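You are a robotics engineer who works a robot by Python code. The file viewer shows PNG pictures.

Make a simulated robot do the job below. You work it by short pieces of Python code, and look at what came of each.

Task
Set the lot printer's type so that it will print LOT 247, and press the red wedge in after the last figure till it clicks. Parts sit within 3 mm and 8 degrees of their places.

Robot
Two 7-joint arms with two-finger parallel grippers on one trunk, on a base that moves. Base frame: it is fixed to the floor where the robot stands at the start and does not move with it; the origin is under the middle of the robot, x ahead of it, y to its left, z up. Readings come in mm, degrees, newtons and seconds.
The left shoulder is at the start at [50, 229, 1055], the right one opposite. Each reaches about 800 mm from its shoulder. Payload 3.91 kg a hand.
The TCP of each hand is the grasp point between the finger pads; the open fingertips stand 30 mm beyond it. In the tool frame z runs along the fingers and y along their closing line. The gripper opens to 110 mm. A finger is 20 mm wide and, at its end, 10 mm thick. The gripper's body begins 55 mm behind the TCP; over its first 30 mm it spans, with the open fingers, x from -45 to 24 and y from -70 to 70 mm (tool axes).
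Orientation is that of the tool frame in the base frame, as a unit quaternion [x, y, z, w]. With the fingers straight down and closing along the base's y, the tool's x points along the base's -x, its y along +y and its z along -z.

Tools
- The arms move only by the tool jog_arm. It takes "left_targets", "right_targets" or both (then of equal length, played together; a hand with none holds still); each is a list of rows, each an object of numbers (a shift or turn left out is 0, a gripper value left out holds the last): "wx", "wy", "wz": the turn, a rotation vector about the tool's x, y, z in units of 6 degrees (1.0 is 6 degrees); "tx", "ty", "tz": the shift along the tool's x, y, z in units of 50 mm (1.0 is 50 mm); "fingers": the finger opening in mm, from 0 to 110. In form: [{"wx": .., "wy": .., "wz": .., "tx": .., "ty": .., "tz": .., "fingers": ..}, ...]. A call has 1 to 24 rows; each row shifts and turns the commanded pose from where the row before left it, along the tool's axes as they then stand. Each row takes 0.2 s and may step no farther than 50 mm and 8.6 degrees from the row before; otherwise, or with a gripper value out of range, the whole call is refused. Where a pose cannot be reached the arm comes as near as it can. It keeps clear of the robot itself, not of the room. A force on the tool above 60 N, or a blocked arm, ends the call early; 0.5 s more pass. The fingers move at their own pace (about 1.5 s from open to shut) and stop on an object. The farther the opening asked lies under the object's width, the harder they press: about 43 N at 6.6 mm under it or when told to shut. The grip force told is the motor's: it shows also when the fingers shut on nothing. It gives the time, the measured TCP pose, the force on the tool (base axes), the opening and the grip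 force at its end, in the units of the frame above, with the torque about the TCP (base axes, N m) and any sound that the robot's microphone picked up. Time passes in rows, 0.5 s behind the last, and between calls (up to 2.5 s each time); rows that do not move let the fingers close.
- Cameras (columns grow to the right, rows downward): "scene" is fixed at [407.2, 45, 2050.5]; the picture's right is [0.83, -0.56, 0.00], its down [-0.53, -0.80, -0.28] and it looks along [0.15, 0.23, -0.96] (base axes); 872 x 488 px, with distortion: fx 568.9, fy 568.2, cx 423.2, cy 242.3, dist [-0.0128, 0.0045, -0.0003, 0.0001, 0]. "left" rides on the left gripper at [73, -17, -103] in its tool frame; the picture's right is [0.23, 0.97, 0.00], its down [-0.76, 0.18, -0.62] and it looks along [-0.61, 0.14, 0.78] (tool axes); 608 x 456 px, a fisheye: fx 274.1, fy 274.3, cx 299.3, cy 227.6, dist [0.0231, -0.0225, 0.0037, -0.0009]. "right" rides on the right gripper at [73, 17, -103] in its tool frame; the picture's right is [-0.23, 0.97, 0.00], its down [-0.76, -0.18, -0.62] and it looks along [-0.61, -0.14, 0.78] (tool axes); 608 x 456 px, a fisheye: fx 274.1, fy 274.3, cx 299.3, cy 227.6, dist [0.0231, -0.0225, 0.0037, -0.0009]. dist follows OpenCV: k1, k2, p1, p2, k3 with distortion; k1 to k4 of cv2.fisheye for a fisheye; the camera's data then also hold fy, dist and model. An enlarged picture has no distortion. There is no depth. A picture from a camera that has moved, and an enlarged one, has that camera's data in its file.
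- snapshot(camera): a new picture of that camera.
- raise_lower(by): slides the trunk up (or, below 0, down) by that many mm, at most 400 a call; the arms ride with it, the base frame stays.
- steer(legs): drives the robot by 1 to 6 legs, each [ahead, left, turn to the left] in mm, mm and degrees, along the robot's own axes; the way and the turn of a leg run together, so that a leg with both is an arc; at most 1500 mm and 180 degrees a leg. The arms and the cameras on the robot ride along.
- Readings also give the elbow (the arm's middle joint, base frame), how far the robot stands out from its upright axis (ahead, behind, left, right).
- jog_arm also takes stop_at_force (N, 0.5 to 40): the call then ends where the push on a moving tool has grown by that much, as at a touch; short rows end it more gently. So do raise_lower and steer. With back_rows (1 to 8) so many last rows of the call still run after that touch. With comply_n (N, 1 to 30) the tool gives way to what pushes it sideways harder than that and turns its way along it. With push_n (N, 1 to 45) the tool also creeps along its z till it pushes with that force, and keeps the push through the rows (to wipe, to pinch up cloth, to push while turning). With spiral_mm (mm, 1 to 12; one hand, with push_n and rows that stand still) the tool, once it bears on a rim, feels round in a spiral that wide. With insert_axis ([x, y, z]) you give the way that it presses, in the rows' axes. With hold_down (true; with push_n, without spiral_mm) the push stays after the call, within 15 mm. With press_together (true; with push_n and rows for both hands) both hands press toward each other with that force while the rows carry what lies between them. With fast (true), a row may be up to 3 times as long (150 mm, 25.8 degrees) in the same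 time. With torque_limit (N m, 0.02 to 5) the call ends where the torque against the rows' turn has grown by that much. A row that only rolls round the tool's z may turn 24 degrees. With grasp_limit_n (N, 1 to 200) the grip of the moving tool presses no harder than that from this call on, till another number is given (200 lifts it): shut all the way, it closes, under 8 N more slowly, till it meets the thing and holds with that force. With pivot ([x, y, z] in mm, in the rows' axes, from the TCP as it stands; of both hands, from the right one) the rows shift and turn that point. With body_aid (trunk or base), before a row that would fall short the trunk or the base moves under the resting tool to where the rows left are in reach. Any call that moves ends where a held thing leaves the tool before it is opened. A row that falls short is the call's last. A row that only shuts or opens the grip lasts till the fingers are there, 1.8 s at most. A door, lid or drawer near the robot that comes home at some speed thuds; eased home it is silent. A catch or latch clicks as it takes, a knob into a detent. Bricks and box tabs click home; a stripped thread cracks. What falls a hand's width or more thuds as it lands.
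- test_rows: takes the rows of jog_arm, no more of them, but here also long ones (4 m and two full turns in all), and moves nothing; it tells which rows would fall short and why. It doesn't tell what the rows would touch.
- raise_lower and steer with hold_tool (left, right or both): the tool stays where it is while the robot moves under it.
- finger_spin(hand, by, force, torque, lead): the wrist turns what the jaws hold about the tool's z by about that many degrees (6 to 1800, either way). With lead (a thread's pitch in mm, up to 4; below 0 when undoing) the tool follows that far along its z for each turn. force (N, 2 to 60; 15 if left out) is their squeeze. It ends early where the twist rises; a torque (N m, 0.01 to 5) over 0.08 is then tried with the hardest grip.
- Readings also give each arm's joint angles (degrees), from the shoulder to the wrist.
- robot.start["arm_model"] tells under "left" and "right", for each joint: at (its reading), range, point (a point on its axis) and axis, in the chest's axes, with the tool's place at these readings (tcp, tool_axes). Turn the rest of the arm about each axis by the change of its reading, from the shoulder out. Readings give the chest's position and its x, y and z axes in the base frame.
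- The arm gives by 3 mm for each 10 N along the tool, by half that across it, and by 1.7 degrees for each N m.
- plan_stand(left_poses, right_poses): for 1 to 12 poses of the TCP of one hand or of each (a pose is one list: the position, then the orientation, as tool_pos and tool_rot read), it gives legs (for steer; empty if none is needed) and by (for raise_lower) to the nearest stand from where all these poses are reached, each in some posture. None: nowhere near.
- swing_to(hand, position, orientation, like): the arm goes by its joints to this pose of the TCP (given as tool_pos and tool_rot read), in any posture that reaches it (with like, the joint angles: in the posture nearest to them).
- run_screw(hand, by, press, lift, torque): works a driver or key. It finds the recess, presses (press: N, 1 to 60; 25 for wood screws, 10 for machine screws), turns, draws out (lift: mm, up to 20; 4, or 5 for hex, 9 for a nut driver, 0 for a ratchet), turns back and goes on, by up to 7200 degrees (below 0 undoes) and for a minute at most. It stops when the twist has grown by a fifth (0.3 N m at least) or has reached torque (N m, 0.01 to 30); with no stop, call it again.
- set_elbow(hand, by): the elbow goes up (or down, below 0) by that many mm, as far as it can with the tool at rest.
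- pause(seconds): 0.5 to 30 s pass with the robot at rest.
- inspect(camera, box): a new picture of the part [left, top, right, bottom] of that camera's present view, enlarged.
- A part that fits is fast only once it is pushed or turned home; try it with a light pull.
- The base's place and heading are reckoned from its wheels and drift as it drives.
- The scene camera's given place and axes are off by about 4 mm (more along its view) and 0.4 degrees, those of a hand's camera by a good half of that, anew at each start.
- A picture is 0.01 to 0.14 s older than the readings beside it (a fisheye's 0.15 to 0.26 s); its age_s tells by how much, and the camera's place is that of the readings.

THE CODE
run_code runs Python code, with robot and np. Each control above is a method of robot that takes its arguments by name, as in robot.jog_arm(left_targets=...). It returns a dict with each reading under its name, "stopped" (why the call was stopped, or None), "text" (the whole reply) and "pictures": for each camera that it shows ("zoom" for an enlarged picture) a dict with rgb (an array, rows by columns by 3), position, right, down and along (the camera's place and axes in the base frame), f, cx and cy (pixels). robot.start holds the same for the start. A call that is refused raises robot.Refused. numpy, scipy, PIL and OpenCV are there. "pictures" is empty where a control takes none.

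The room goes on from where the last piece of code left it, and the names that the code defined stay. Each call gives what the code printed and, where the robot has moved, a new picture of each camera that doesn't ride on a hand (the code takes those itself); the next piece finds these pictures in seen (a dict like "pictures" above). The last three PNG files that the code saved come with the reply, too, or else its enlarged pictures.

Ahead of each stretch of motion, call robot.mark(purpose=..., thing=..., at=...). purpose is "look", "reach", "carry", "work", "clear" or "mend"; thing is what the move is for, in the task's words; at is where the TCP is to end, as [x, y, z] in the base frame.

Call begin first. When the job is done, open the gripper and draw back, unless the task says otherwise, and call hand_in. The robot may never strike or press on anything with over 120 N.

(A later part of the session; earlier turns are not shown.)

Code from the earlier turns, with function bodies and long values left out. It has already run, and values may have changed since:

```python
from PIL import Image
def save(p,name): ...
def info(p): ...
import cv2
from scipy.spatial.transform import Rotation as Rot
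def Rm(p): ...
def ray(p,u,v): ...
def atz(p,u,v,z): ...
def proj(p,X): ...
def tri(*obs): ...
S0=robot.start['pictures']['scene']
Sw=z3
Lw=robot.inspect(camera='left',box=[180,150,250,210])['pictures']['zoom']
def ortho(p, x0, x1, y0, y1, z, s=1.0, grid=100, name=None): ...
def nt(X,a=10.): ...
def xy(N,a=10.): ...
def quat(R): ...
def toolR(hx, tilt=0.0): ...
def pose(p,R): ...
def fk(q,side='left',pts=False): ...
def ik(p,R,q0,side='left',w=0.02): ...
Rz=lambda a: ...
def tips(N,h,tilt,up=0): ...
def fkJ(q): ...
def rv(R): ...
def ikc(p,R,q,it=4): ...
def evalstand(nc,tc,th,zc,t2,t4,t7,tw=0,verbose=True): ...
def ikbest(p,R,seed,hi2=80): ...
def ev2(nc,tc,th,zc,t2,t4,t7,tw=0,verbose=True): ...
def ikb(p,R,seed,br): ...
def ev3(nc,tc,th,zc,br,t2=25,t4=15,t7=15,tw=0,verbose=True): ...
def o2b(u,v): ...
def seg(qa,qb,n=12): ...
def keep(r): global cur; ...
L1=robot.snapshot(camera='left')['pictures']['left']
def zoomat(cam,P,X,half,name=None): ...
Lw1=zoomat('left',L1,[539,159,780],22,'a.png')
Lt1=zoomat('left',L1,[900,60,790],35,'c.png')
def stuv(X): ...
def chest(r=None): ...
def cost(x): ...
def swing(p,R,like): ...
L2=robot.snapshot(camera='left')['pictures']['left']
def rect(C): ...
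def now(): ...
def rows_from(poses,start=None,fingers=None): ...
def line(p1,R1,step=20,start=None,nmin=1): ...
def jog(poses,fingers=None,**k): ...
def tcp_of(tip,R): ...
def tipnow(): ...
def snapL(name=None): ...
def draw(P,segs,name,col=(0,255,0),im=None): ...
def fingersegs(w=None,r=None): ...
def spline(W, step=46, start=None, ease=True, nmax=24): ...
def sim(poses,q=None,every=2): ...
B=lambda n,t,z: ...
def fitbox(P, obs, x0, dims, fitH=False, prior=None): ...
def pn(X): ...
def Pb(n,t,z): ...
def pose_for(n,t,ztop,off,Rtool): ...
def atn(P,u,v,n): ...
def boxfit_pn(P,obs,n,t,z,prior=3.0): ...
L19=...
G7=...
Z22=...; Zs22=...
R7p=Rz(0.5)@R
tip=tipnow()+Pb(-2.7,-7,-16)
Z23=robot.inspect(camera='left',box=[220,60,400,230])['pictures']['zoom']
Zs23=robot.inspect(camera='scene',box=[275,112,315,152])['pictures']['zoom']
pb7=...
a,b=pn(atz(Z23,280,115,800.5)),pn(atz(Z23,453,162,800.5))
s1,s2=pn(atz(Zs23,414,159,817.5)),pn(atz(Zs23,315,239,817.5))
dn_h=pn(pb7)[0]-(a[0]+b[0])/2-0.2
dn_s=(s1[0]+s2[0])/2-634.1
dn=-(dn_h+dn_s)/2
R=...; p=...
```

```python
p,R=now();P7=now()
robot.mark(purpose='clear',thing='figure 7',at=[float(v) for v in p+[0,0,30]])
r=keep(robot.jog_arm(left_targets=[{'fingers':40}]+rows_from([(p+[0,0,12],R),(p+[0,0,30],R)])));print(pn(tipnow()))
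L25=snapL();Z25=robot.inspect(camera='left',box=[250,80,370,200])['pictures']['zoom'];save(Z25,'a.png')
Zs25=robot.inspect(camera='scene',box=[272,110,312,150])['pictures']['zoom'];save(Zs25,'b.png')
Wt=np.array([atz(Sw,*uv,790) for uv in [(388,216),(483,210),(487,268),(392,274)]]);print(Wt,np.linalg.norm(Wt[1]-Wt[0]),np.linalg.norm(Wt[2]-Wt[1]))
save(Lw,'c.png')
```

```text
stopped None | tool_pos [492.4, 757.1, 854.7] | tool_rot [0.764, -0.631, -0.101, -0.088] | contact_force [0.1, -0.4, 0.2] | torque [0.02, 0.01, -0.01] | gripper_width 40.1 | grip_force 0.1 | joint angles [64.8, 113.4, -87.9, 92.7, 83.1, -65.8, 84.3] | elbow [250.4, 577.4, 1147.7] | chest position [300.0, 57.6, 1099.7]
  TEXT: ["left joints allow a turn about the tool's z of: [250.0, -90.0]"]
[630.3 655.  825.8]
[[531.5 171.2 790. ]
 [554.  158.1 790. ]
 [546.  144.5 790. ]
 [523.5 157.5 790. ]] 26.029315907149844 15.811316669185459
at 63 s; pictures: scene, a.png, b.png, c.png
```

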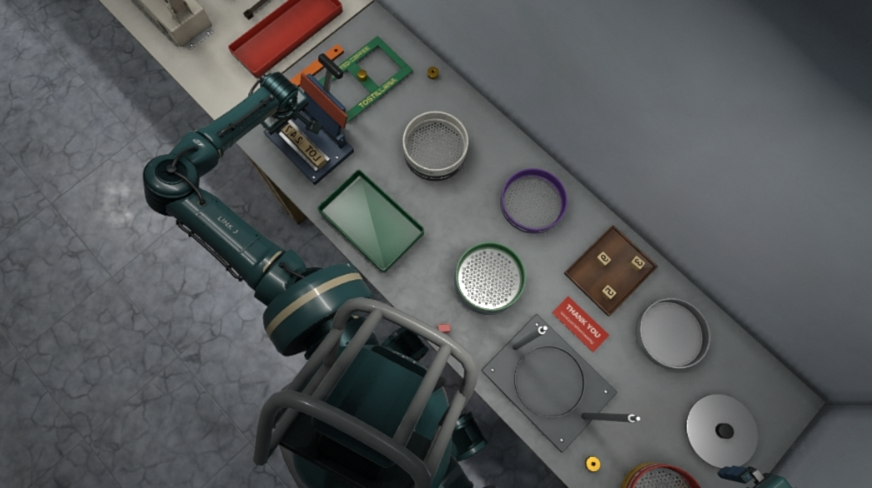

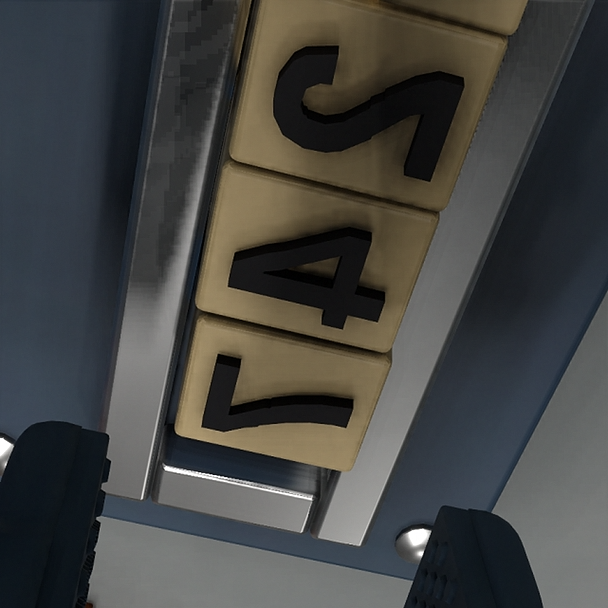

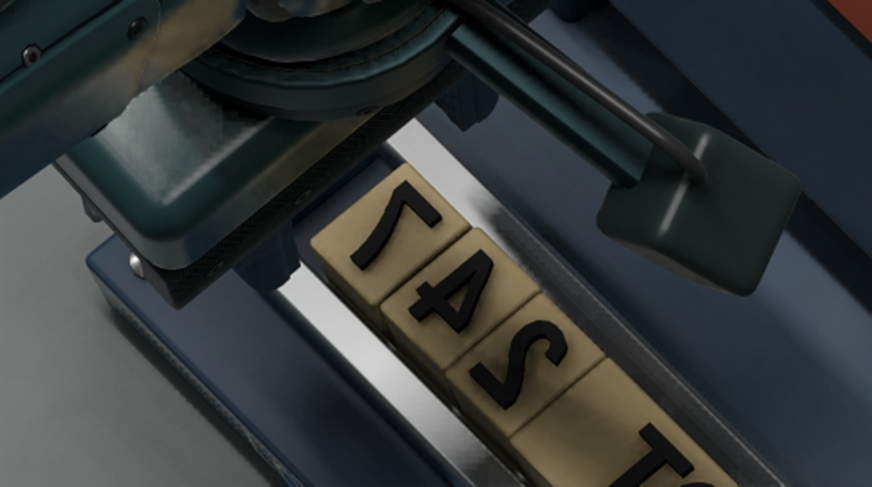

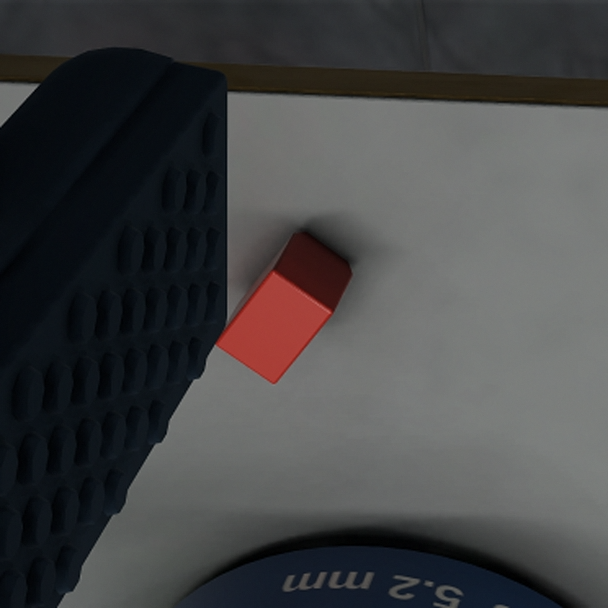

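```python
crop=cv2.resize(Lw['rgb'][210:400,200:390],None,fx=4,fy=4,interpolation=cv2.INTER_CUBIC);crop=np.clip((crop/255.)**0.6*255,0,255).astype(np.uint8);Image.fromarray(crop).save('a.png')
A=atz(Lw,275,270,791.5);Bq=atz(Lw,332,312,791.5);Cq=atz(Lw,275,383,791.5);print(A,Bq,Cq,np.linalg.norm(A-Bq),np.linalg.norm(Bq-Cq))
e1=(Bq-A)/np.linalg.norm(Bq-A);nrm=np.cross(e1,[0,0,1]);mid=(A+Bq)/2
for uv in [(352,276),(350,263),(305,230),(295,235)]:
    o,d=ray(Lw,*uv);X=o+d*((mid-o)@nrm)/(d@nrm);print(uv,round((X-mid)@e1,1),round(X[2]-791.5,1))
print('7 end',pn(atz(Z25,174,433,800.5)),pn(atz(Z25,351,473,800.5)),'stop inner',pn(atz(Z25,164,465,786.5)),pn(atz(Z25,315,497,786.5)),'stop outer',pn(atz(Z25,157,503,786.5)),pn(atz(Z25,303,533,786.5)))
print('wedge from L1',[atz(Lw1,*uv,788) for uv in [(312,57),(413,171),(330,356),(230,250)]])
hw=np.degrees(np.arctan2(*(Wt[1]-Wt[0]+Wt[2]-Wt[3])[[1,0]]));print(hw)
cp,cR=chest()
for h in (hw+90,hw-90):
  for tilt in (0,-15,15):
    for z in (778,815):
        R=toolR(h,tilt);p=tcp_of([541,160,z],R)
        q,e,P,mm=ikb(cR.T@(p-cp),cR.T@R,[60,40,-80,130,60,-90,150 if h>0 else -30],'down');print(round(h),tilt,z,q,'e %.1f mar %.1f'%(e,mm),cR@P[3]+cp,'d %.0f'%np.linalg.norm(P[5]-P[1]),robot.plan_stand(left_poses=[pose(p,R)])['text'].replace('\n',' '))
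```

```text
[526.1 160.1 791.5] [533.7 172.7 791.5] [555.2 160.6 791.5] 14.703341692722722 24.552248527165165
(352, 276) 7.6 -17.6
(350, 263) 5.9 -21.7
(305, 230) -6.1 -21.4
(295, 235) -7.4 -17.0
7 end [640.4 663.6 800.5] [613.9 664.  800.5] stop inner [640.4 682.4 786.5] [615.  682.4 786.5] stop outer [640.3 690.9 786.5] [614.9 690.9 786.5]
wedge from L1 [array([529.5, 163.1, 788. ]), array([537.2, 176.4, 788. ]), array([559.1, 164. , 788. ]), array([551.4, 150.6, 788. ])]
-30.21029573681271
60 0 778 [ 62.   36.5 -89.8 138.7  62.6 -95.8 159.9] e 0.0 mar 5.3 [576.2 457.7 976.9] d 253 legs: [] by: 0.0
60 0 815 [ 72.2  35.8 -90.7 141.2  72.3 -94.2 164. ] e 0.0 mar 2.8 [ 596.1  455.  1019.1] d 240 legs: [] by: 0.0
60 -15 778 [ 57.2  48.3 -83.1 137.3  70.6 -81.  145.6] e 0.0 mar 6.7 [532.2 507.3 981.7] d 260 legs: [] by: 0.0
60 -15 815 [ 66.2  48.6 -84.2 140.   78.4 -81.2 148.8] e 0.0 mar 4.0 [ 547.3  508.6 1012.8] d 246 legs: [] by: 0.0
60 15 778 [  65.5   23.3  -97.5  136.2   60.  -109.5  172. ] e 0.0 mar 0.0 [611.5 394.2 975.8] d 265 legs: [] by: 0.0
60 15 815 [  75.6   21.7  -97.3  138.8   70.9 -106.8  172. ] e 16.3 mar 0.0 [ 631.9  386.6 1023.9] d 252 legs: [] by: 0.0
-120 0 778 [  80.8   34.1 -107.3  138.7   67.8  -81.3  -13.4] e 0.0 mar 5.3 [ 608.6  448.2 1050.8] d 253 legs: [] by: 0.0
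-120 0 815 [  89.3   33.7 -106.2  141.2   76.6  -80.2  -12.1] e 0.0 mar 2.8 [ 614.1  446.2 1090.9] d 240 legs: [] by: 0.0
-120 -15 778 [  91.3   15.4 -117.7  136.2   71.1  -85.5    2.9] e 0.0 mar 7.8 [ 650.5  355.7 1097. ] d 265 legs: [] by: 0.0
-120 -15 815 [  99.7   15.  -115.1  138.9   79.8  -83.1    2.9] e 0.0 mar 5.1 [ 648.   353.1 1142.7] d 252 legs: [] by: 0.0
-120 15 778 [ 64.2  48.6 -90.5 137.3  71.9 -76.5 -32.8] e 0.0 mar 6.7 [ 543.2  508.4 1003.6] d 260 legs: [] by: 0.0
-120 15 815 [ 71.6  48.8 -89.7 140.   79.4 -77.6 -30.5] e 0.0 mar 4.0 [ 553.2  509.4 1030.6] d 246 legs: [] by: 0.0
at 63 s; pictures: scene, a.png
```

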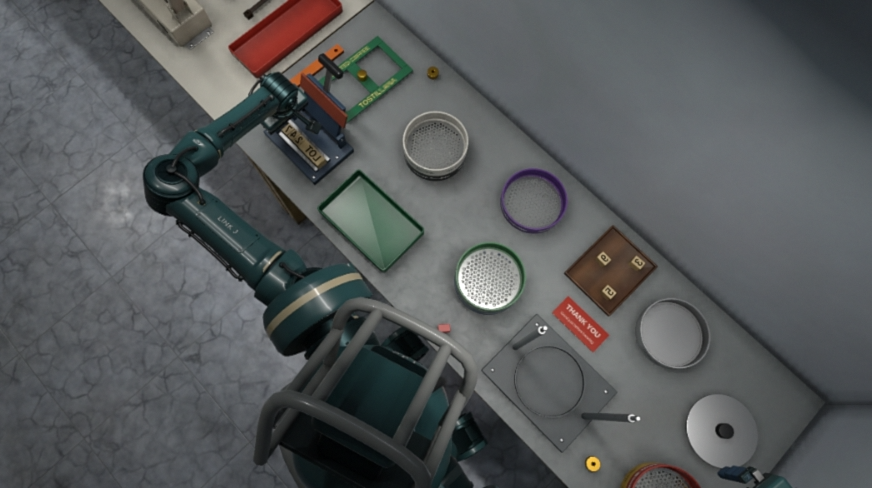

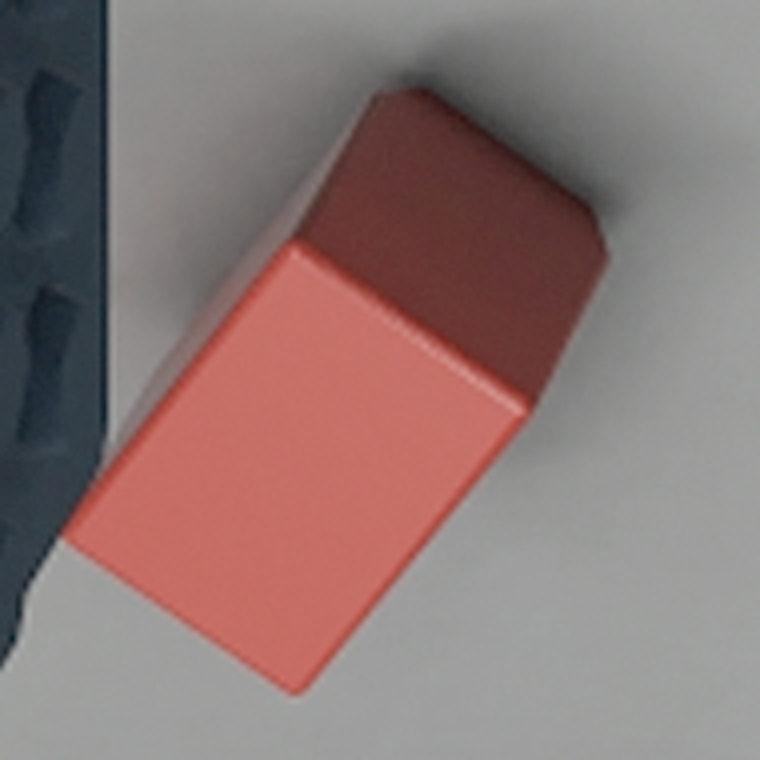

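```python
ims=[]
for z in (815,835,855):
    ims.append(np.vstack([ortho(S0,580,800,90,310,z,1.6,0),ortho(L1,580,800,90,310,z,1.6,0)]))
Image.fromarray(np.hstack(ims)).save('a.png')
hW=59.8;uW=np.array([np.cos(np.radians(hW)),np.sin(np.radians(hW)),0])
tipW=np.array([544,163,778.])+3.5*uW;preW=tipW+[3,0,32]
path=spline([(B(622,590,855),100,12),(B(655,480,875),92,8),(B(690,330,880),80,3),(B(665,200,880),68,0),(B(600,100,860),62,0),(preW,hW,0)],step=45)
print(len(path));sim(path,every=2)
print(robot.test_rows(left_targets=rows_from(path+[(tcp_of(tipW,toolR(hW,0)),toolR(hW,0))]))['text'])
```

```text
16
0 [616.6 645.3 835.8] [ 63.1 114.6 -84.9  96.9  83.7 -68.   86.9] e 0.0 elbow [ 342.5  524.7 1151.3] d 435
2 [628.8 559.9 862.3] [ 60.6 116.  -76.5 110.9  86.  -74.3  96.5] e 0.0 elbow [ 339.1  522.1 1161.8] d 379
4 [656.4 474.8 875.3] [ 58.  110.2 -67.5 119.4  87.7 -79.7 103.2] e 0.0 elbow [ 369.4  527.5 1153.7] d 342
6 [685.3 389.2 879.1] [ 55.6  98.1 -58.8 123.4  87.7 -86.8 111.2] e 0.0 elbow [ 426.6  530.2 1123.1] d 325
8 [684.6 300.  880. ] [ 56.   85.  -54.6 129.2  86.9 -94.  119.8] e 0.0 elbow [ 484.1  518.7 1084.9] d 298
10 [667.4 211.6 880. ] [  60.4   69.2  -57.2  134.    86.  -100.5  129.7] e 0.0 elbow [ 551.6  483.7 1046.8] d 276
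12 [628.2 133.6 871.8] [  66.1   53.3  -66.5  138.7   83.6 -103.1  145.1] e 0.0 elbow [ 614.3  426.5 1026. ] d 253
14 [579.   76.9 830.7] [  66.    39.6  -79.8  140.9   74.1 -100.6  158. ] e 0.0 elbow [ 649.9  364.6 1000.6] d 242
15 [569.3  68.2 810. ] [ 64.3  37.4 -83.9 140.3  69.4 -99.1 159.3] e 0.0 elbow [650.7 354.7 989.6] d 245
every row is in reach
at 63 s; pictures: scene, a.png
```

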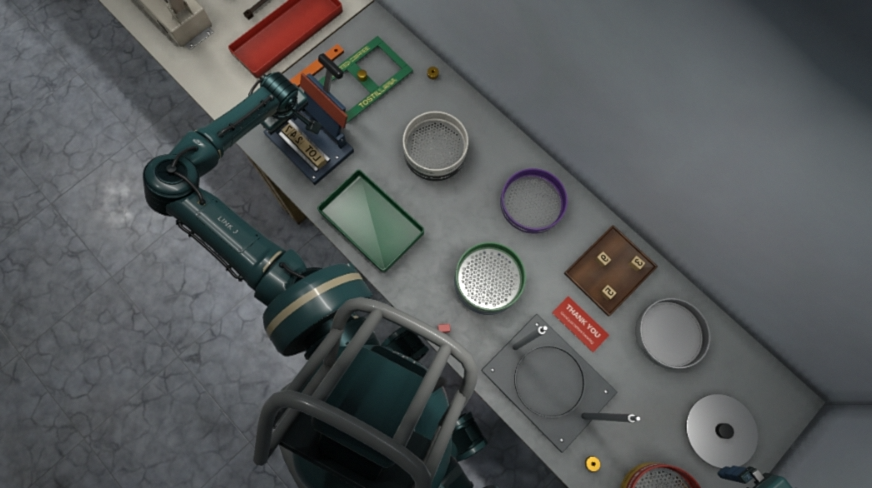

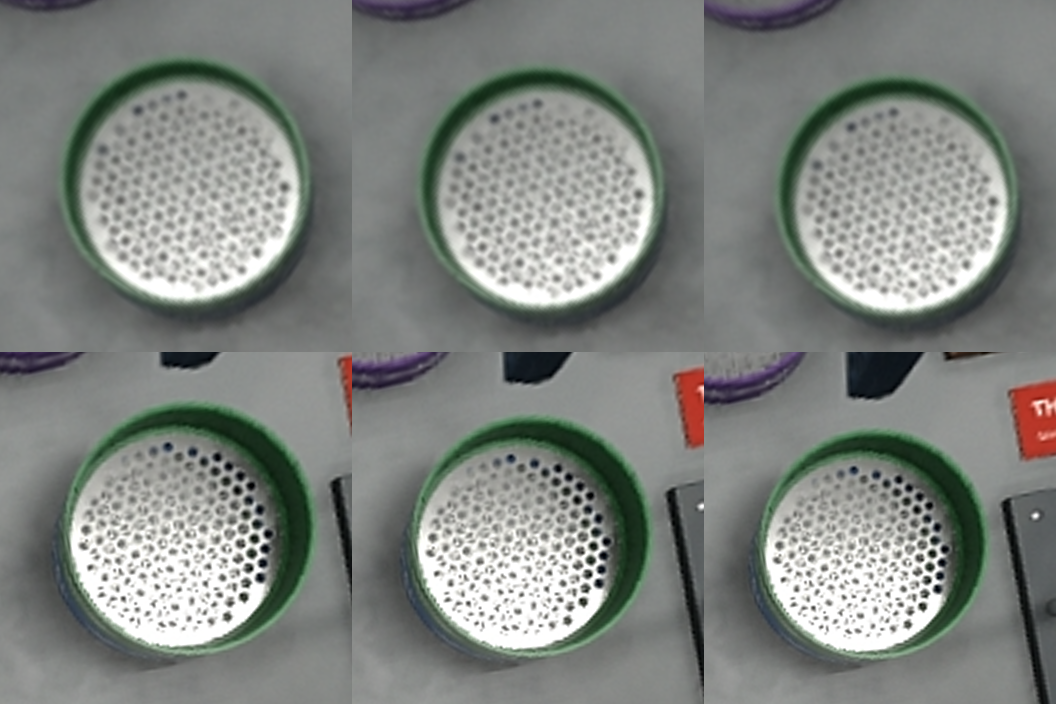

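```python
robot.mark(purpose='reach',thing='red wedge',at=[float(v) for v in tcp_of(tipW,toolR(hW,0))])
r=jog(path,fingers=42);print(tipnow())
L26=snapL('a.png');Z26=zoomat('left',L26,[544,163,775],52,'b.png')
```

```text
stopped None | tool_pos [551.4, 166.4, 842.9] | tool_rot [-0.499, 0.867, -0.003, 0.0] | contact_force [-0.2, -0.3, -0.8] | torque [-0.02, 0.0, -0.05] | gripper_width 42.1 | grip_force 0.1 | joint angles [64.2, 37.5, -83.7, 140.2, 69.2, -98.9, 159.3] | elbow [578.6, 465.4, 989.5] | chest position [300.1, 58.8, 1102.6]
  TEXT: ["left joints allow a turn about the tool's z of: [340.0, -20.0]"]
[551.5 166.2 812.9]
at 67 s; pictures: scene, a.png, b.png
```

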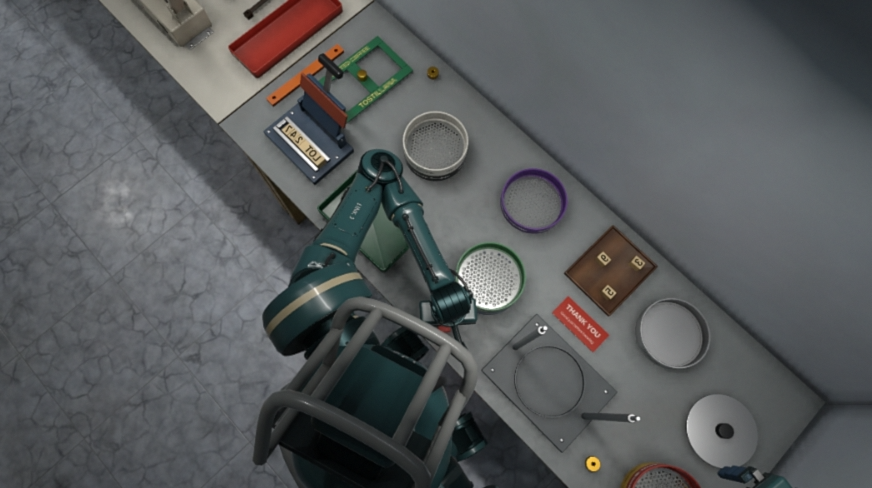

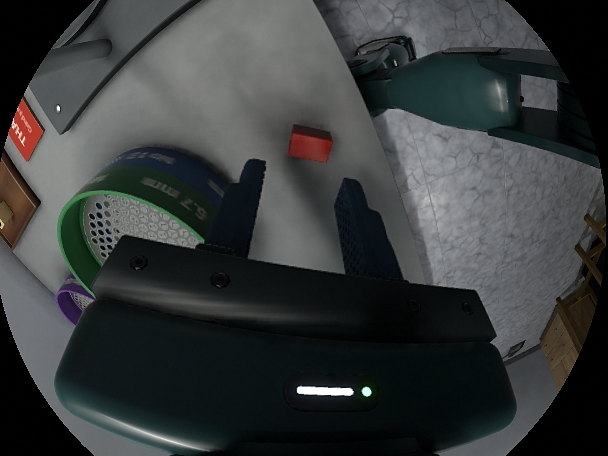

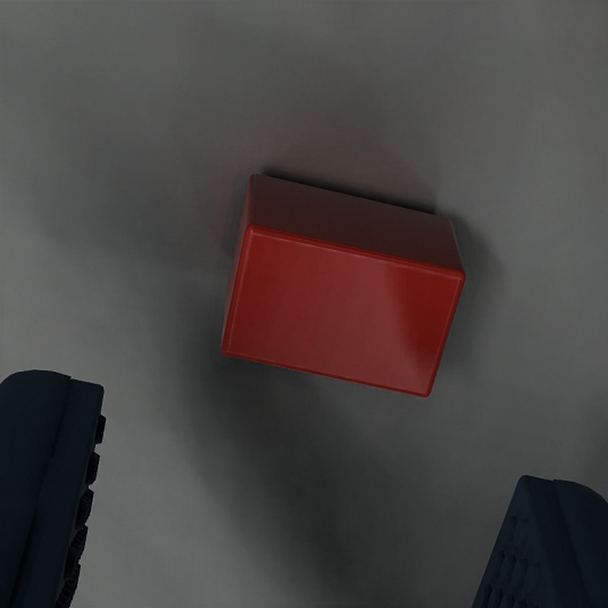

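```python
CW=[(220,352),(246,223),(466,272),(429,398)]
for z in (778,781,784,787): print(z,*rect(np.array([atz(Z26,*uv,z) for uv in CW])))
for a,b,c in zip(CW,[(330,356),(230,250),(312,57),(413,171)],[(483,210),(487,268),(392,274),(388,216)]):
    print(*tri((Z26,*a),(Lw1,*b)))
X=atz(Z26,466,272,782);o,d=ray(Z26,450,218);s=((X-o)[:2]@d[:2])/(d[:2]@d[:2]);print(X,o+s*d)
# table height at the near edge / sieve-shaker screw from two hand views
print('table card corner',*tri((L19,158,48),(L2,233,73)),*tri((L19,232,78),(L2,240,97)))
print('table by card, L19/Lt1',*tri((L19,232,78),(Lt1,391,87)))
```

```text
778 [539.2 161.5 778. ] -29.6 -29.0 26.57 16.16
781 [538.9 160.4 781. ] -29.6 -29.0 26.1 15.87
784 [538.7 159.2 784. ] -29.6 -29.0 25.62 15.59
787 [538.5 158.  787. ] -29.6 -29.0 25.15 15.3
[556.6 161.3 778.4] [2.073930775977728, 2.073930775978079]
[548.8 147.4 778.2] [2.0360906829511136, 2.0360906829511083]
[526.1 160.2 779. ] [2.397504567834155, 2.397504567834127]
[533.9 174.  779.6] [2.468159045695058, 2.4681590456952347]
[523.8 159.4 782. ] [524.  159.4 763.1]
table card corner [768.1  51.3 758.4] [0.18958308919277184, 0.18958308919271583] [823.   61.  757.6] [0.04129855189856443, 0.04129855189860697]
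table by card, L19/Lt1 [822.8  68.2 764.4] [3.263054199180092, 3.2630541991800444]
at 67 s; pictures: none, as the robot has not moved
```

```python
hW=60.6;RW=toolR(hW,0);uW=np.array([np.cos(np.radians(hW)),np.sin(np.radians(hW)),0])
tipW=np.array([541.3,157.9,775.5])+4.5*uW
r=jog(line(tcp_of(tipW,RW),RW,7),stop_at_force=5);print(tipnow(),tipW)
Z27=robot.inspect(camera='left',box=[240,110,370,230])['pictures']['zoom'];save(Z27,'a.png')
```

```text
stopped None | tool_pos [541.4, 161.5, 808.0] | tool_rot [-0.507, 0.862, 0.001, -0.002] | contact_force [0.2, -0.1, 0.1] | torque [0.02, -0.03, 0.01] | gripper_width 42.1 | grip_force 0.1 | joint angles [59.8, 36.4, -88.2, 138.0, 61.8, -96.7, 159.8] | elbow [573.9, 459.9, 971.3] | chest position [300.1, 58.7, 1102.6]
  TEXT: ["left joints allow a turn about the tool's z of: [350.0, -20.0]"]
[541.3 161.5 778. ] [543.5 161.8 775.5]
at 69 s; pictures: scene, a.png
```

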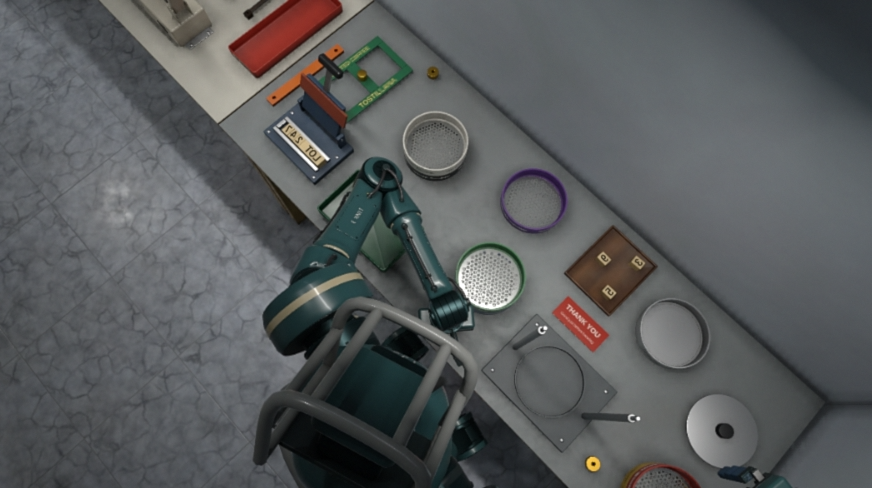

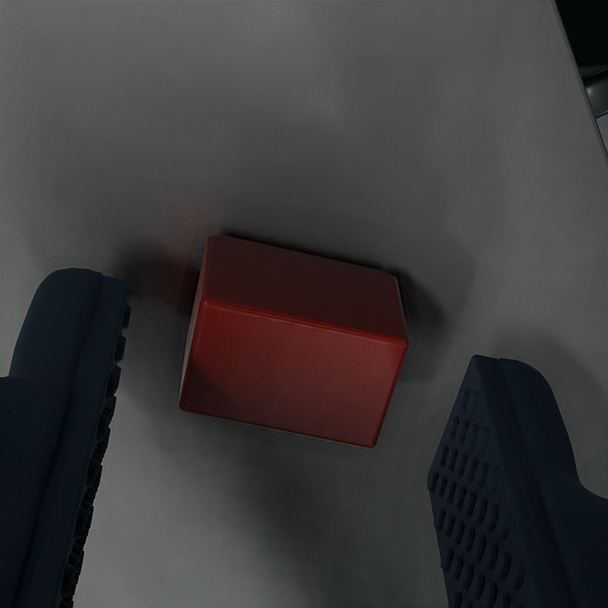

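```python
CW2=[(178,408),(202,297),(409,341),(374,449)]
p,R=now()
for z in (781,783,785):
    c=rect(np.array([atz(Z27,*uv,z) for uv in CW2]));print(z,*c,'in tool',R.T@(c[0]-p))
print([tri((Z27,*a),(Z26,*b))[0] for a,b in zip(CW2,CW)])
# finger near-tip edges in tool frame
def intool_plane(P,u,v,axis,val):
    o,d=ray(P,u,v);o=R.T@(o-p);d=R.T@d;return o+d*(val-o[axis])/d[axis]
print('right finger tip corners',intool_plane(Z27,473,355,1,21+2.5),intool_plane(Z27,428,485,1,21+2.5),intool_plane(Z27,473,355,2,30),intool_plane(Z27,428,485,2,30),'left',intool_plane(Z27,127,279,2,30))
```

```text
781 [538.6 158.  781. ] -29.3 -28.9 25.76 15.7 in tool [ 4.4  0.6 27. ]
783 [538.3 156.9 783. ] -29.3 -28.9 25.37 15.46 in tool [ 5.4  0.4 25. ]
785 [538.1 155.9 785. ] -29.3 -28.9 24.97 15.22 in tool [ 6.5  0.1 23. ]
[array([556.8, 166.1, 767.1]), array([548.6, 151.5, 766.2]), array([523.7, 166.2, 764.4]), array([532.1, 180.8, 766.1])]
right finger tip corners [ 9.3 23.5 33.2] [-10.2  23.5  31.4] [10.8 22.5 30. ] [-9.3 23.1 30. ] left [ 11.  -21.3  30. ]
at 69 s; pictures: none, as the robot has not moved
```

```python
p,R=now()
rows=rows_from([(p+[0,0,-3.8],R)])+[{'fingers':0}]
r=keep(robot.jog_arm(left_targets=rows,grasp_limit_n=45));print(tipnow());GW=now()
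Z28=robot.inspect(camera='left',box=[240,110,370,230])['pictures']['zoom'];save(Z28,'a.png')
hov=Pb(630.5,672,826)
pathW=spline([(B(570,68,815),61,0),(B(602,102,862),63,0),(B(665,200,882),68,0),(B(690,330,882),80,0),(B(655,480,875),92,0),(B(620,600,852),99,0),(hov,101.2,0)],step=45)
print(len(pathW));sim(pathW,every=3)
print(robot.test_rows(left_targets=rows_from(pathW+[(tcp_of(Pb(630.5,674,790),toolR(101.2,0)),toolR(101.2,0))]))['text'])
```

```text
stopped None | tool_pos [542.1, 160.7, 802.5] | tool_rot [-0.507, 0.862, 0.0, -0.001] | contact_force [0.1, -0.5, -0.1] | torque [0.0, -0.02, 0.01] | gripper_width 24.9 | grip_force 43.3 | joint angles [59.3, 36.5, -88.6, 137.7, 61.0, -96.3, 159.6] | elbow [569.3, 459.9, 969.4] | chest position [300.1, 58.7, 1102.6]
  TEXT: ["left joints allow a turn about the tool's z of: [350.0, -20.0]"]
[542.  160.7 772.5]
18
0 [565.1  65.2 795.9] [ 61.3  36.5 -85.5 139.3  65.2 -98.7 160.2] e 0.0 elbow [646.4 352.3 978.7] d 250
3 [627.3 132.6 872.9] [ 74.1  54.5 -75.5 138.8  85.1 -97.8 146.7] e 0.0 elbow [ 618.8  430.5 1053.8] d 252
6 [675.  249.6 882. ] [ 74.4  78.4 -73.3 132.2  88.6 -93.1 124.7] e 0.0 elbow [ 519.6  506.4 1086.2] d 284
9 [688.1 377.  881.1] [ 68.9  96.4 -70.6 121.5  91.1 -87.4 108.9] e 0.0 elbow [ 430.7  531.5 1114.4] d 333
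12 [649.2 499.8 872.9] [ 61.9 112.2 -73.  111.3  96.4 -77.7  92.6] e 0.0 elbow [ 356.3  527.6 1154.6] d 377
15 [617.7 621.6 846.4] [ 58.7 114.2 -80.8  90.2 103.  -70.6  73.9] e 0.0 elbow [ 349.5  525.4 1162. ] d 459
17 [616.3 685.1 826. ] [ 58.3 108.  -84.6  72.3 107.5 -69.7  62.2] e 0.0 elbow [ 377.7  530.9 1144.5] d 516
every row is in reach
at 70 s; pictures: scene, a.png
```

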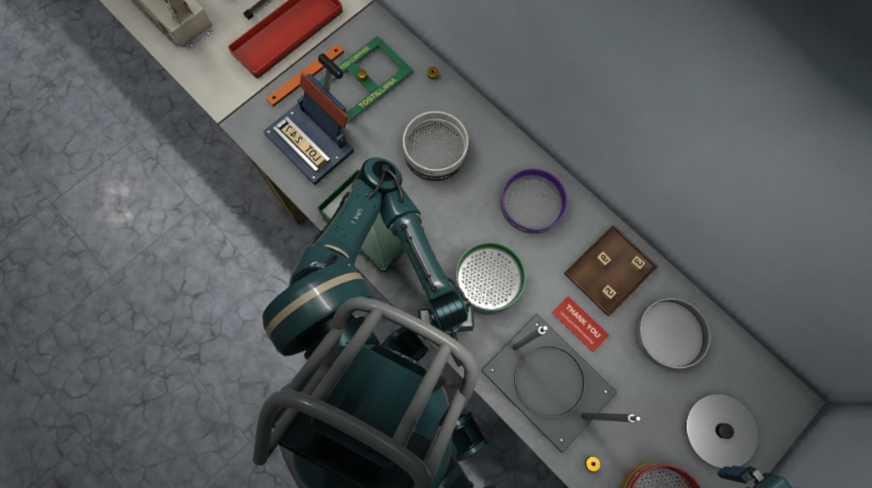

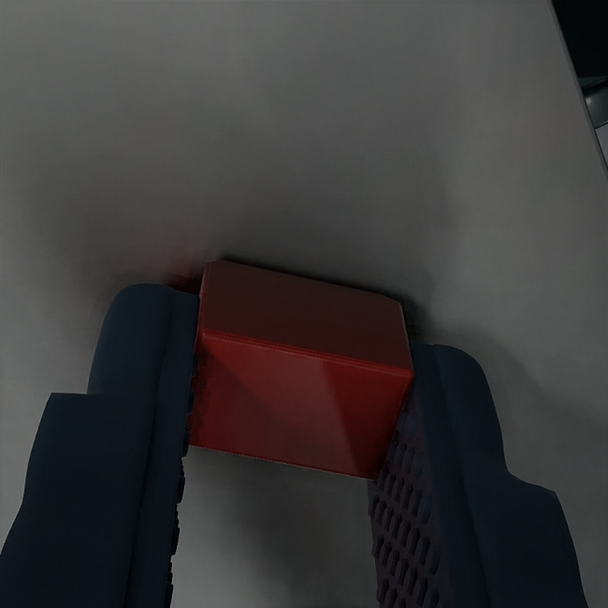

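```python
robot.mark(purpose='carry',thing='red wedge',at=[float(v) for v in tcp_of(Pb(630.5,674,792),toolR(101.2,0))])
r=jog(pathW);print(pn(tipnow()))
L29=snapL('a.png');Z29=robot.inspect(camera='left',box=[240,70,380,210])['pictures']['zoom'];save(Z29,'b.png')
Zs29=robot.inspect(camera='scene',box=[268,106,308,146])['pictures']['zoom'];save(Zs29,'c.png')
```

```text
stopped None | tool_pos [489.4, 780.1, 856.0] | tool_rot [0.772, -0.635, -0.001, 0.001] | contact_force [0.6, 0.5, -0.2] | torque [0.05, 0.01, -0.01] | gripper_width 24.9 | grip_force 42.4 | joint angles [67.0, 107.8, -88.8, 72.6, 103.2, -72.6, 63.3] | elbow [276.0, 588.3, 1130.3] | chest position [301.1, 59.4, 1101.6]
  TEXT: ["left joints allow a turn about the tool's z of: [230.0, -110.0]"]
[631.5 670.2 826. ]
at 74 s; pictures: scene, a.png, b.png, c.png
```

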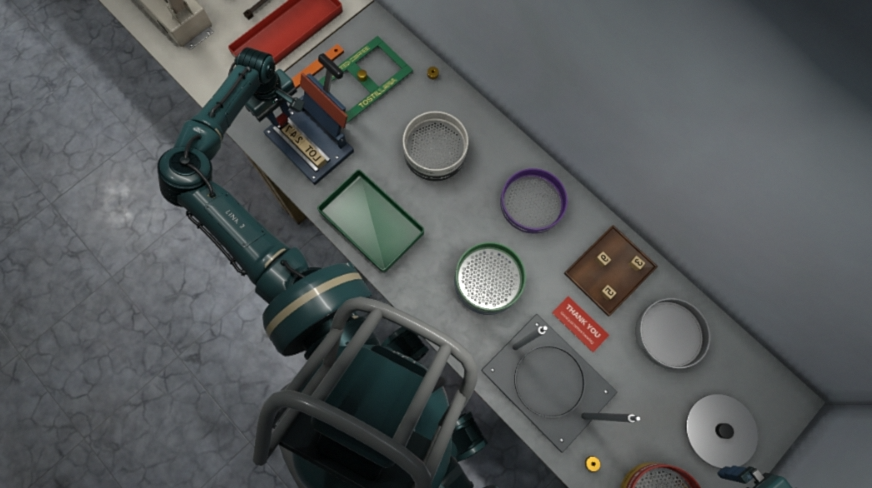

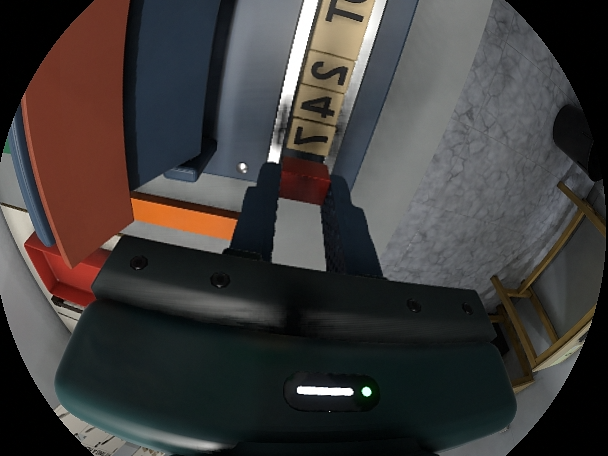

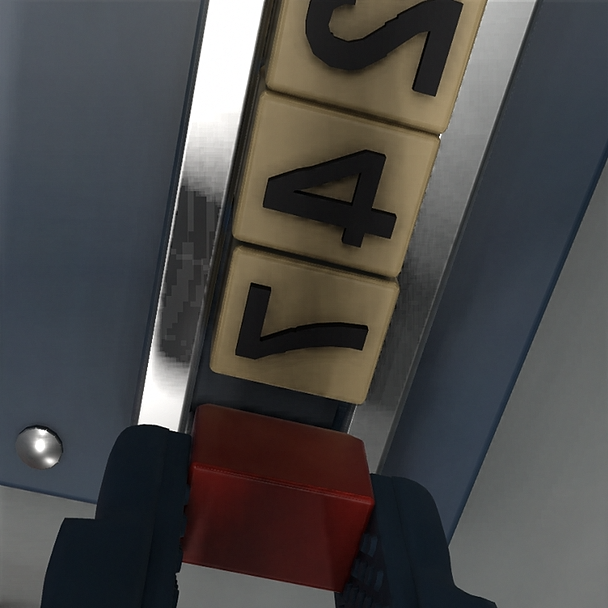

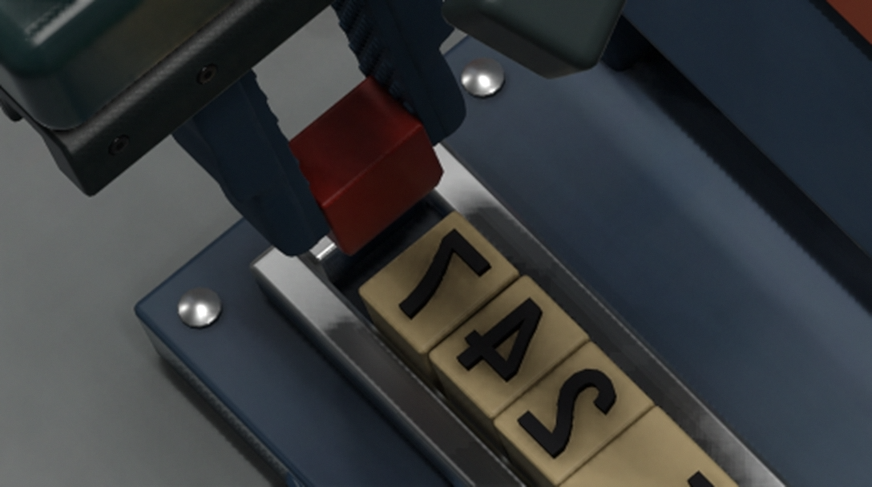

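```python
p,R=now()
W29=[(180,560),(190,466),(375,502),(342,592)];F29=[(208,371),(233,243),(401,280),(362,406)]
for z in (831,833,835,837):
    C=np.array([pn(atz(Z29,*uv,z)) for uv in W29]);print(z,'wedge',C[:,:2].ravel(),'len %.2f wid %.2f'%(C[1,0]-C[2,0],(C[0,1]+C[3,1]-C[1,1]-C[2,1])/2))
for z in (799,801,803):
    C=np.array([pn(atz(Z29,*uv,z)) for uv in F29]);print(z,'7',C[:,:2].ravel(),'len %.2f wid %.2f'%(C[1,0]-C[2,0],(C[0,1]+C[3,1]-C[1,1]-C[2,1])/2),'pitch',pn(atz(Z29,352,112,z))[1]-pn(atz(Z29,285,389,z))[1])
print('rails',pn(atz(Z29,265,0,787)),pn(atz(Z29,178,430,787)),'near',pn(atz(Z29,356,405,787)),'outer',pn(atz(Z29,208,0,787)),pn(atz(Z29,137,422,787)),pn(atz(Z29,540,0,787)),pn(atz(Z29,380,470,787)))
for z in (835,837): print('scene wedge top',z,pn(atz(Zs29,421,123,z)),pn(atz(Zs29,322,204,z)),pn(atz(Zs29,371,76,z)))
print('scene 7',pn(atz(Zs29,457,210,802.5)),pn(atz(Zs29,358,291,802.5)),'LOT',pn(atz(Zs29,654,406,802.5)),'stop inner',pn(atz(Zs29,318,259,788.5)),pn(atz(Zs29,334,246,788.5)))
def att(P,u,v,t):
    o,d=ray(P,u,v);o=pn(o);d=pn(d);return o+d*(t-o[1])/d[1]
tw=pn(atz(Zs29,322,204,836))[1];print('scene wedge kink',att(Zs29,349,255,tw),att(Zs29,443,175,tw))
```

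```text
831 wedge [639.5 676.7 640.9 661.3 614.3 660.9 614.5 676.8] len 26.68 wid 15.64
833 wedge [639.6 675.5 641.  660.3 614.8 659.9 615.  675.5] len 26.26 wid 15.40
835 wedge [639.7 674.2 641.1 659.3 615.3 658.9 615.6 674.3] len 25.84 wid 15.15
837 wedge [639.9 672.9 641.2 658.2 615.8 657.9 616.1 673. ] len 25.42 wid 14.91
799 7 [639.7 660.4 640.  640.  613.6 639.4 613.5 660.5] len 26.37 wid 20.73 pitch -41.427084742958755
801 7 [639.8 659.6 640.1 639.4 614.1 638.9 613.9 659.7] len 26.04 wid 20.47 pitch -40.90729697955908
803 7 [639.9 658.8 640.2 638.9 614.5 638.3 614.4 658.9] len 25.71 wid 20.21 pitch -40.38750921615929
rails [642.1 610.1 787. ] [642.3 677.4 787. ] near [612.1 665.4 787. ] outer [649.9 612.  787. ] [649.8 677.5 787. ] [604.1 601.3 787. ] [604.  676.8 787. ]
scene wedge top 835 [648.3 664.  835. ] [623.  664.4 835. ] [648.1 678.7 835. ]
scene wedge top 837 [647.9 662.8 837. ] [622.6 663.3 837. ] [647.7 677.5 837. ]
scene 7 [647.  663.  802.5] [621.2 663.5 802.5] LOT [646.1 602.8 802.5] stop inner [622.5 682.4 788.5] [626.7 682.3 788.5]
scene wedge kink [623.  663.8 814.7] [647.8 663.8 814.8]
at 74 s; pictures: none, as the robot has not moved
```

```python
p,R=now();p_s=p.copy()
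poses=line(p+Pb(-1.2,0.6,-8),R,4)
poses+=line(p+Pb(-1.2,0.6,-34),R,3,start=poses[-1])
r=jog(poses,stop_at_force=6)
p,R=now();print(len(poses),'moved',pn(p-p_s),pn(tipnow()))
Z30=robot.inspect(camera='left',box=[240,90,380,230])['pictures']['zoom'];save(Z30,'b.png')
Zs30=robot.inspect(camera='scene',box=[268,106,308,146])['pictures']['zoom'];save(Zs30,'c.png')
```

```text
stopped None | tool_pos [489.1, 782.3, 823.7] | tool_rot [0.772, -0.635, 0.0, 0.002] | contact_force [0.1, 0.6, 1.7] | torque [-0.03, -0.01, 0.01] | gripper_width 24.9 | grip_force 43.2 | joint angles [66.3, 105.5, -94.1, 70.5, 106.0, -67.2, 61.9] | elbow [284.1, 589.6, 1125.6] | chest position [301.1, 59.5, 1101.6]
  TEXT: ["left joints allow a turn about the tool's z of: [230.0, -110.0]", 'heard: snap']
12 moved [  0.1   2.2 -32.3] [631.6 672.3 793.7]
at 77 s; pictures: scene, b.png, c.png
```

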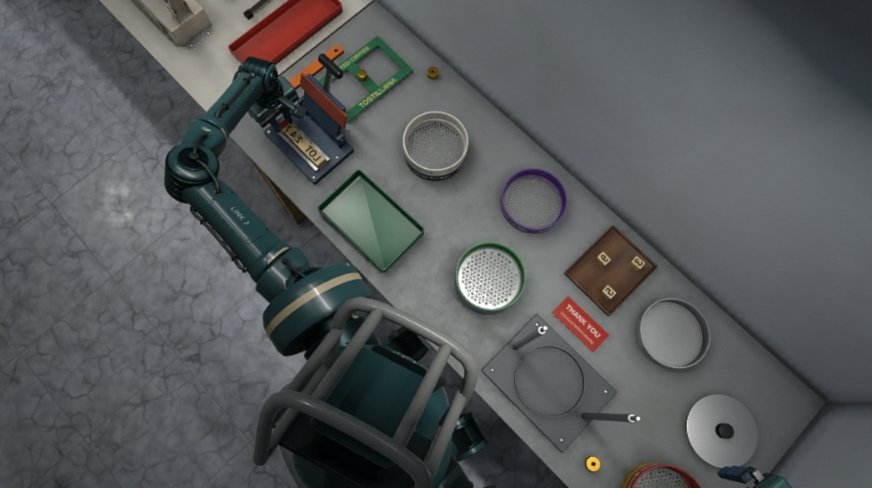

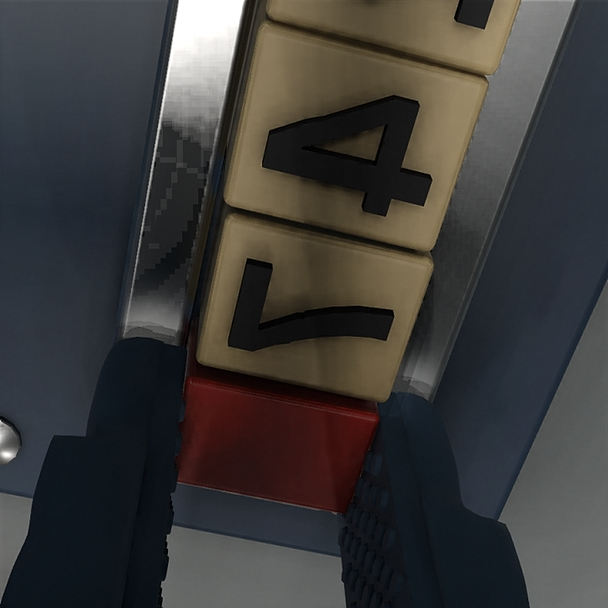

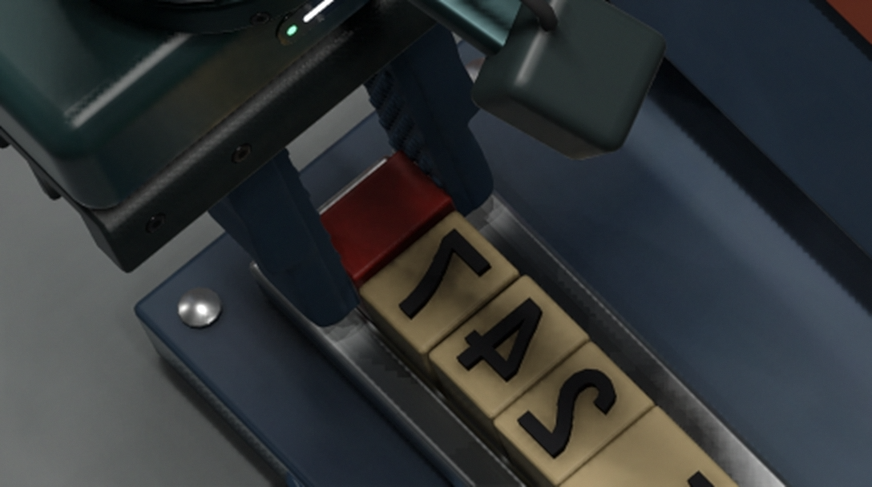

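```python
p,R=now();p_s=p.copy()
robot.mark(purpose='work',thing='red wedge',at=[float(v) for v in p+[0,0,-1]])
r=jog(line(p+[0,0,-7],R,1.5),stop_at_force=15)
p,R=now();print('moved',pn(p-p_s),pn(tipnow()))
Z31=robot.inspect(camera='left',box=[240,90,380,230])['pictures']['zoom'];save(Z31,'b.png')
Zs31=robot.inspect(camera='scene',box=[268,106,308,146])['pictures']['zoom'];save(Zs31,'c.png')
```

```text
stopped stopped in row 5 (left hand): the force on the tool changed by as much as was asked; the commanded pose now lies on the row's line, as far along as the tool got | tool_pos [489.1, 782.4, 823.7] | tool_rot [0.772, -0.635, 0.0, 0.002] | contact_force [-2.3, -0.9, 2.4] | torque [-0.14, -0.04, 0.02] | gripper_width 24.9 | grip_force 42.9 | joint angles [66.1, 105.4, -94.1, 70.1, 106.2, -67.3, 61.7] | elbow [284.7, 589.9, 1123.9] | chest position [301.0, 59.1, 1101.5]
  TEXT: ["left joints allow a turn about the tool's z of: [230.0, -110.0]", "stopped in row 5 (left hand): the force on the tool changed by as much as was asked; the commanded pose now lies on the row's line, as far along as the tool got"]
moved [0.  0.1 0. ] [631.7 672.4 793.7]
at 79 s; pictures: scene, b.png, c.png
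```

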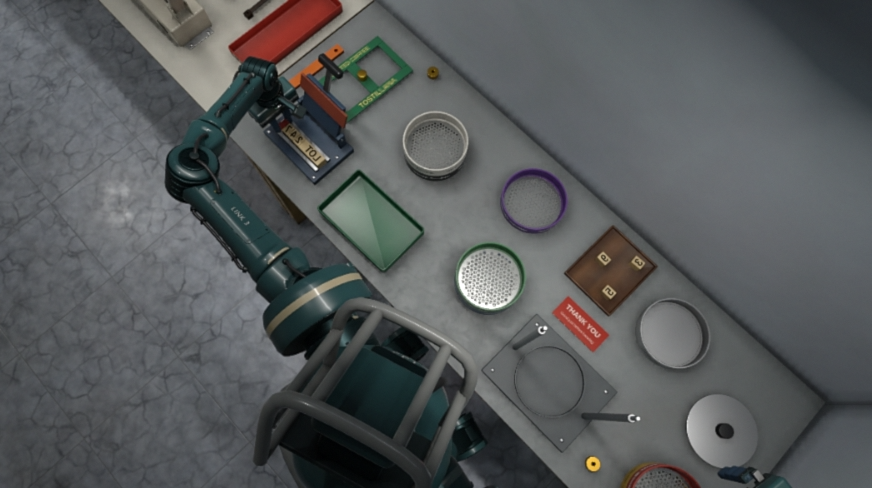

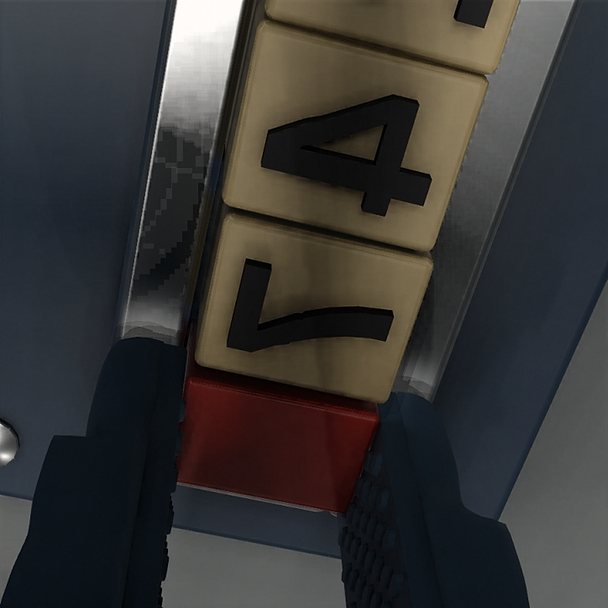

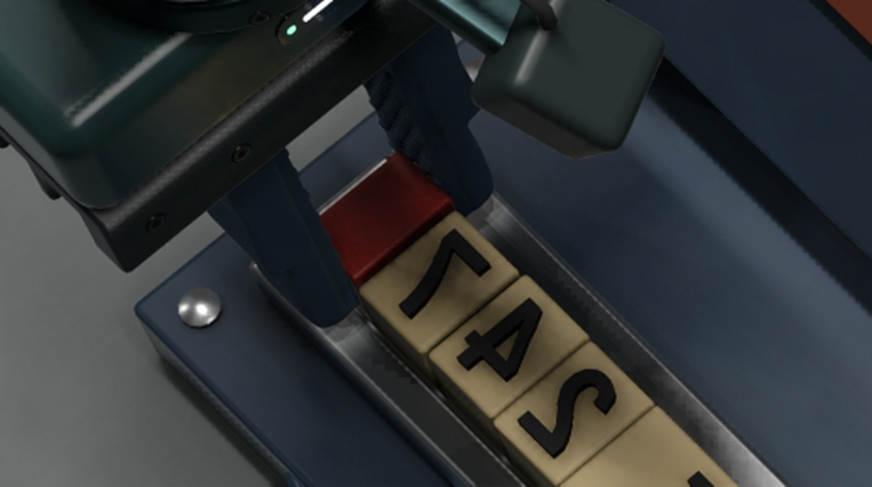

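```python
p,R=now();p_s=p.copy()
robot.mark(purpose='work',thing='red wedge, light pull to check',at=[float(v) for v in p+[0,0,1]])
r=jog(line(p+[0,0,4],R,0.8),stop_at_force=5)
p,R=now();print('moved',pn(p-p_s),pn(tipnow()))
Z32=robot.inspect(camera='left',box=[240,90,380,230])['pictures']['zoom'];save(Z32,'b.png')
Zs32=robot.inspect(camera='scene',box=[268,106,308,146])['pictures']['zoom'];save(Zs32,'c.png')
```

```text
stopped stopped in row 5 (left hand): the force on the tool changed by as much as was asked; the commanded pose now lies on the row's line, as far along as the tool got | tool_pos [489.0, 782.5, 824.3] | tool_rot [0.772, -0.635, -0.001, 0.001] | contact_force [-0.5, -0.2, 1.0] | torque [-0.02, 0.04, -0.02] | gripper_width 24.9 | grip_force 42.7 | joint angles [66.0, 105.5, -93.7, 70.4, 105.8, -67.4, 62.0] | elbow [286.2, 594.2, 1126.3] | chest position [301.1, 59.4, 1101.6]
  TEXT: ["left joints allow a turn about the tool's z of: [230.0, -110.0]", 'heard: pop', "stopped in row 5 (left hand): the force on the tool changed by as much as was asked; the commanded pose now lies on the row's line, as far along as the tool got"]
moved [-0.1  0.1  0.6] [631.6 672.6 794.3]
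at 81 s; pictures: scene, b.png, c.png
```

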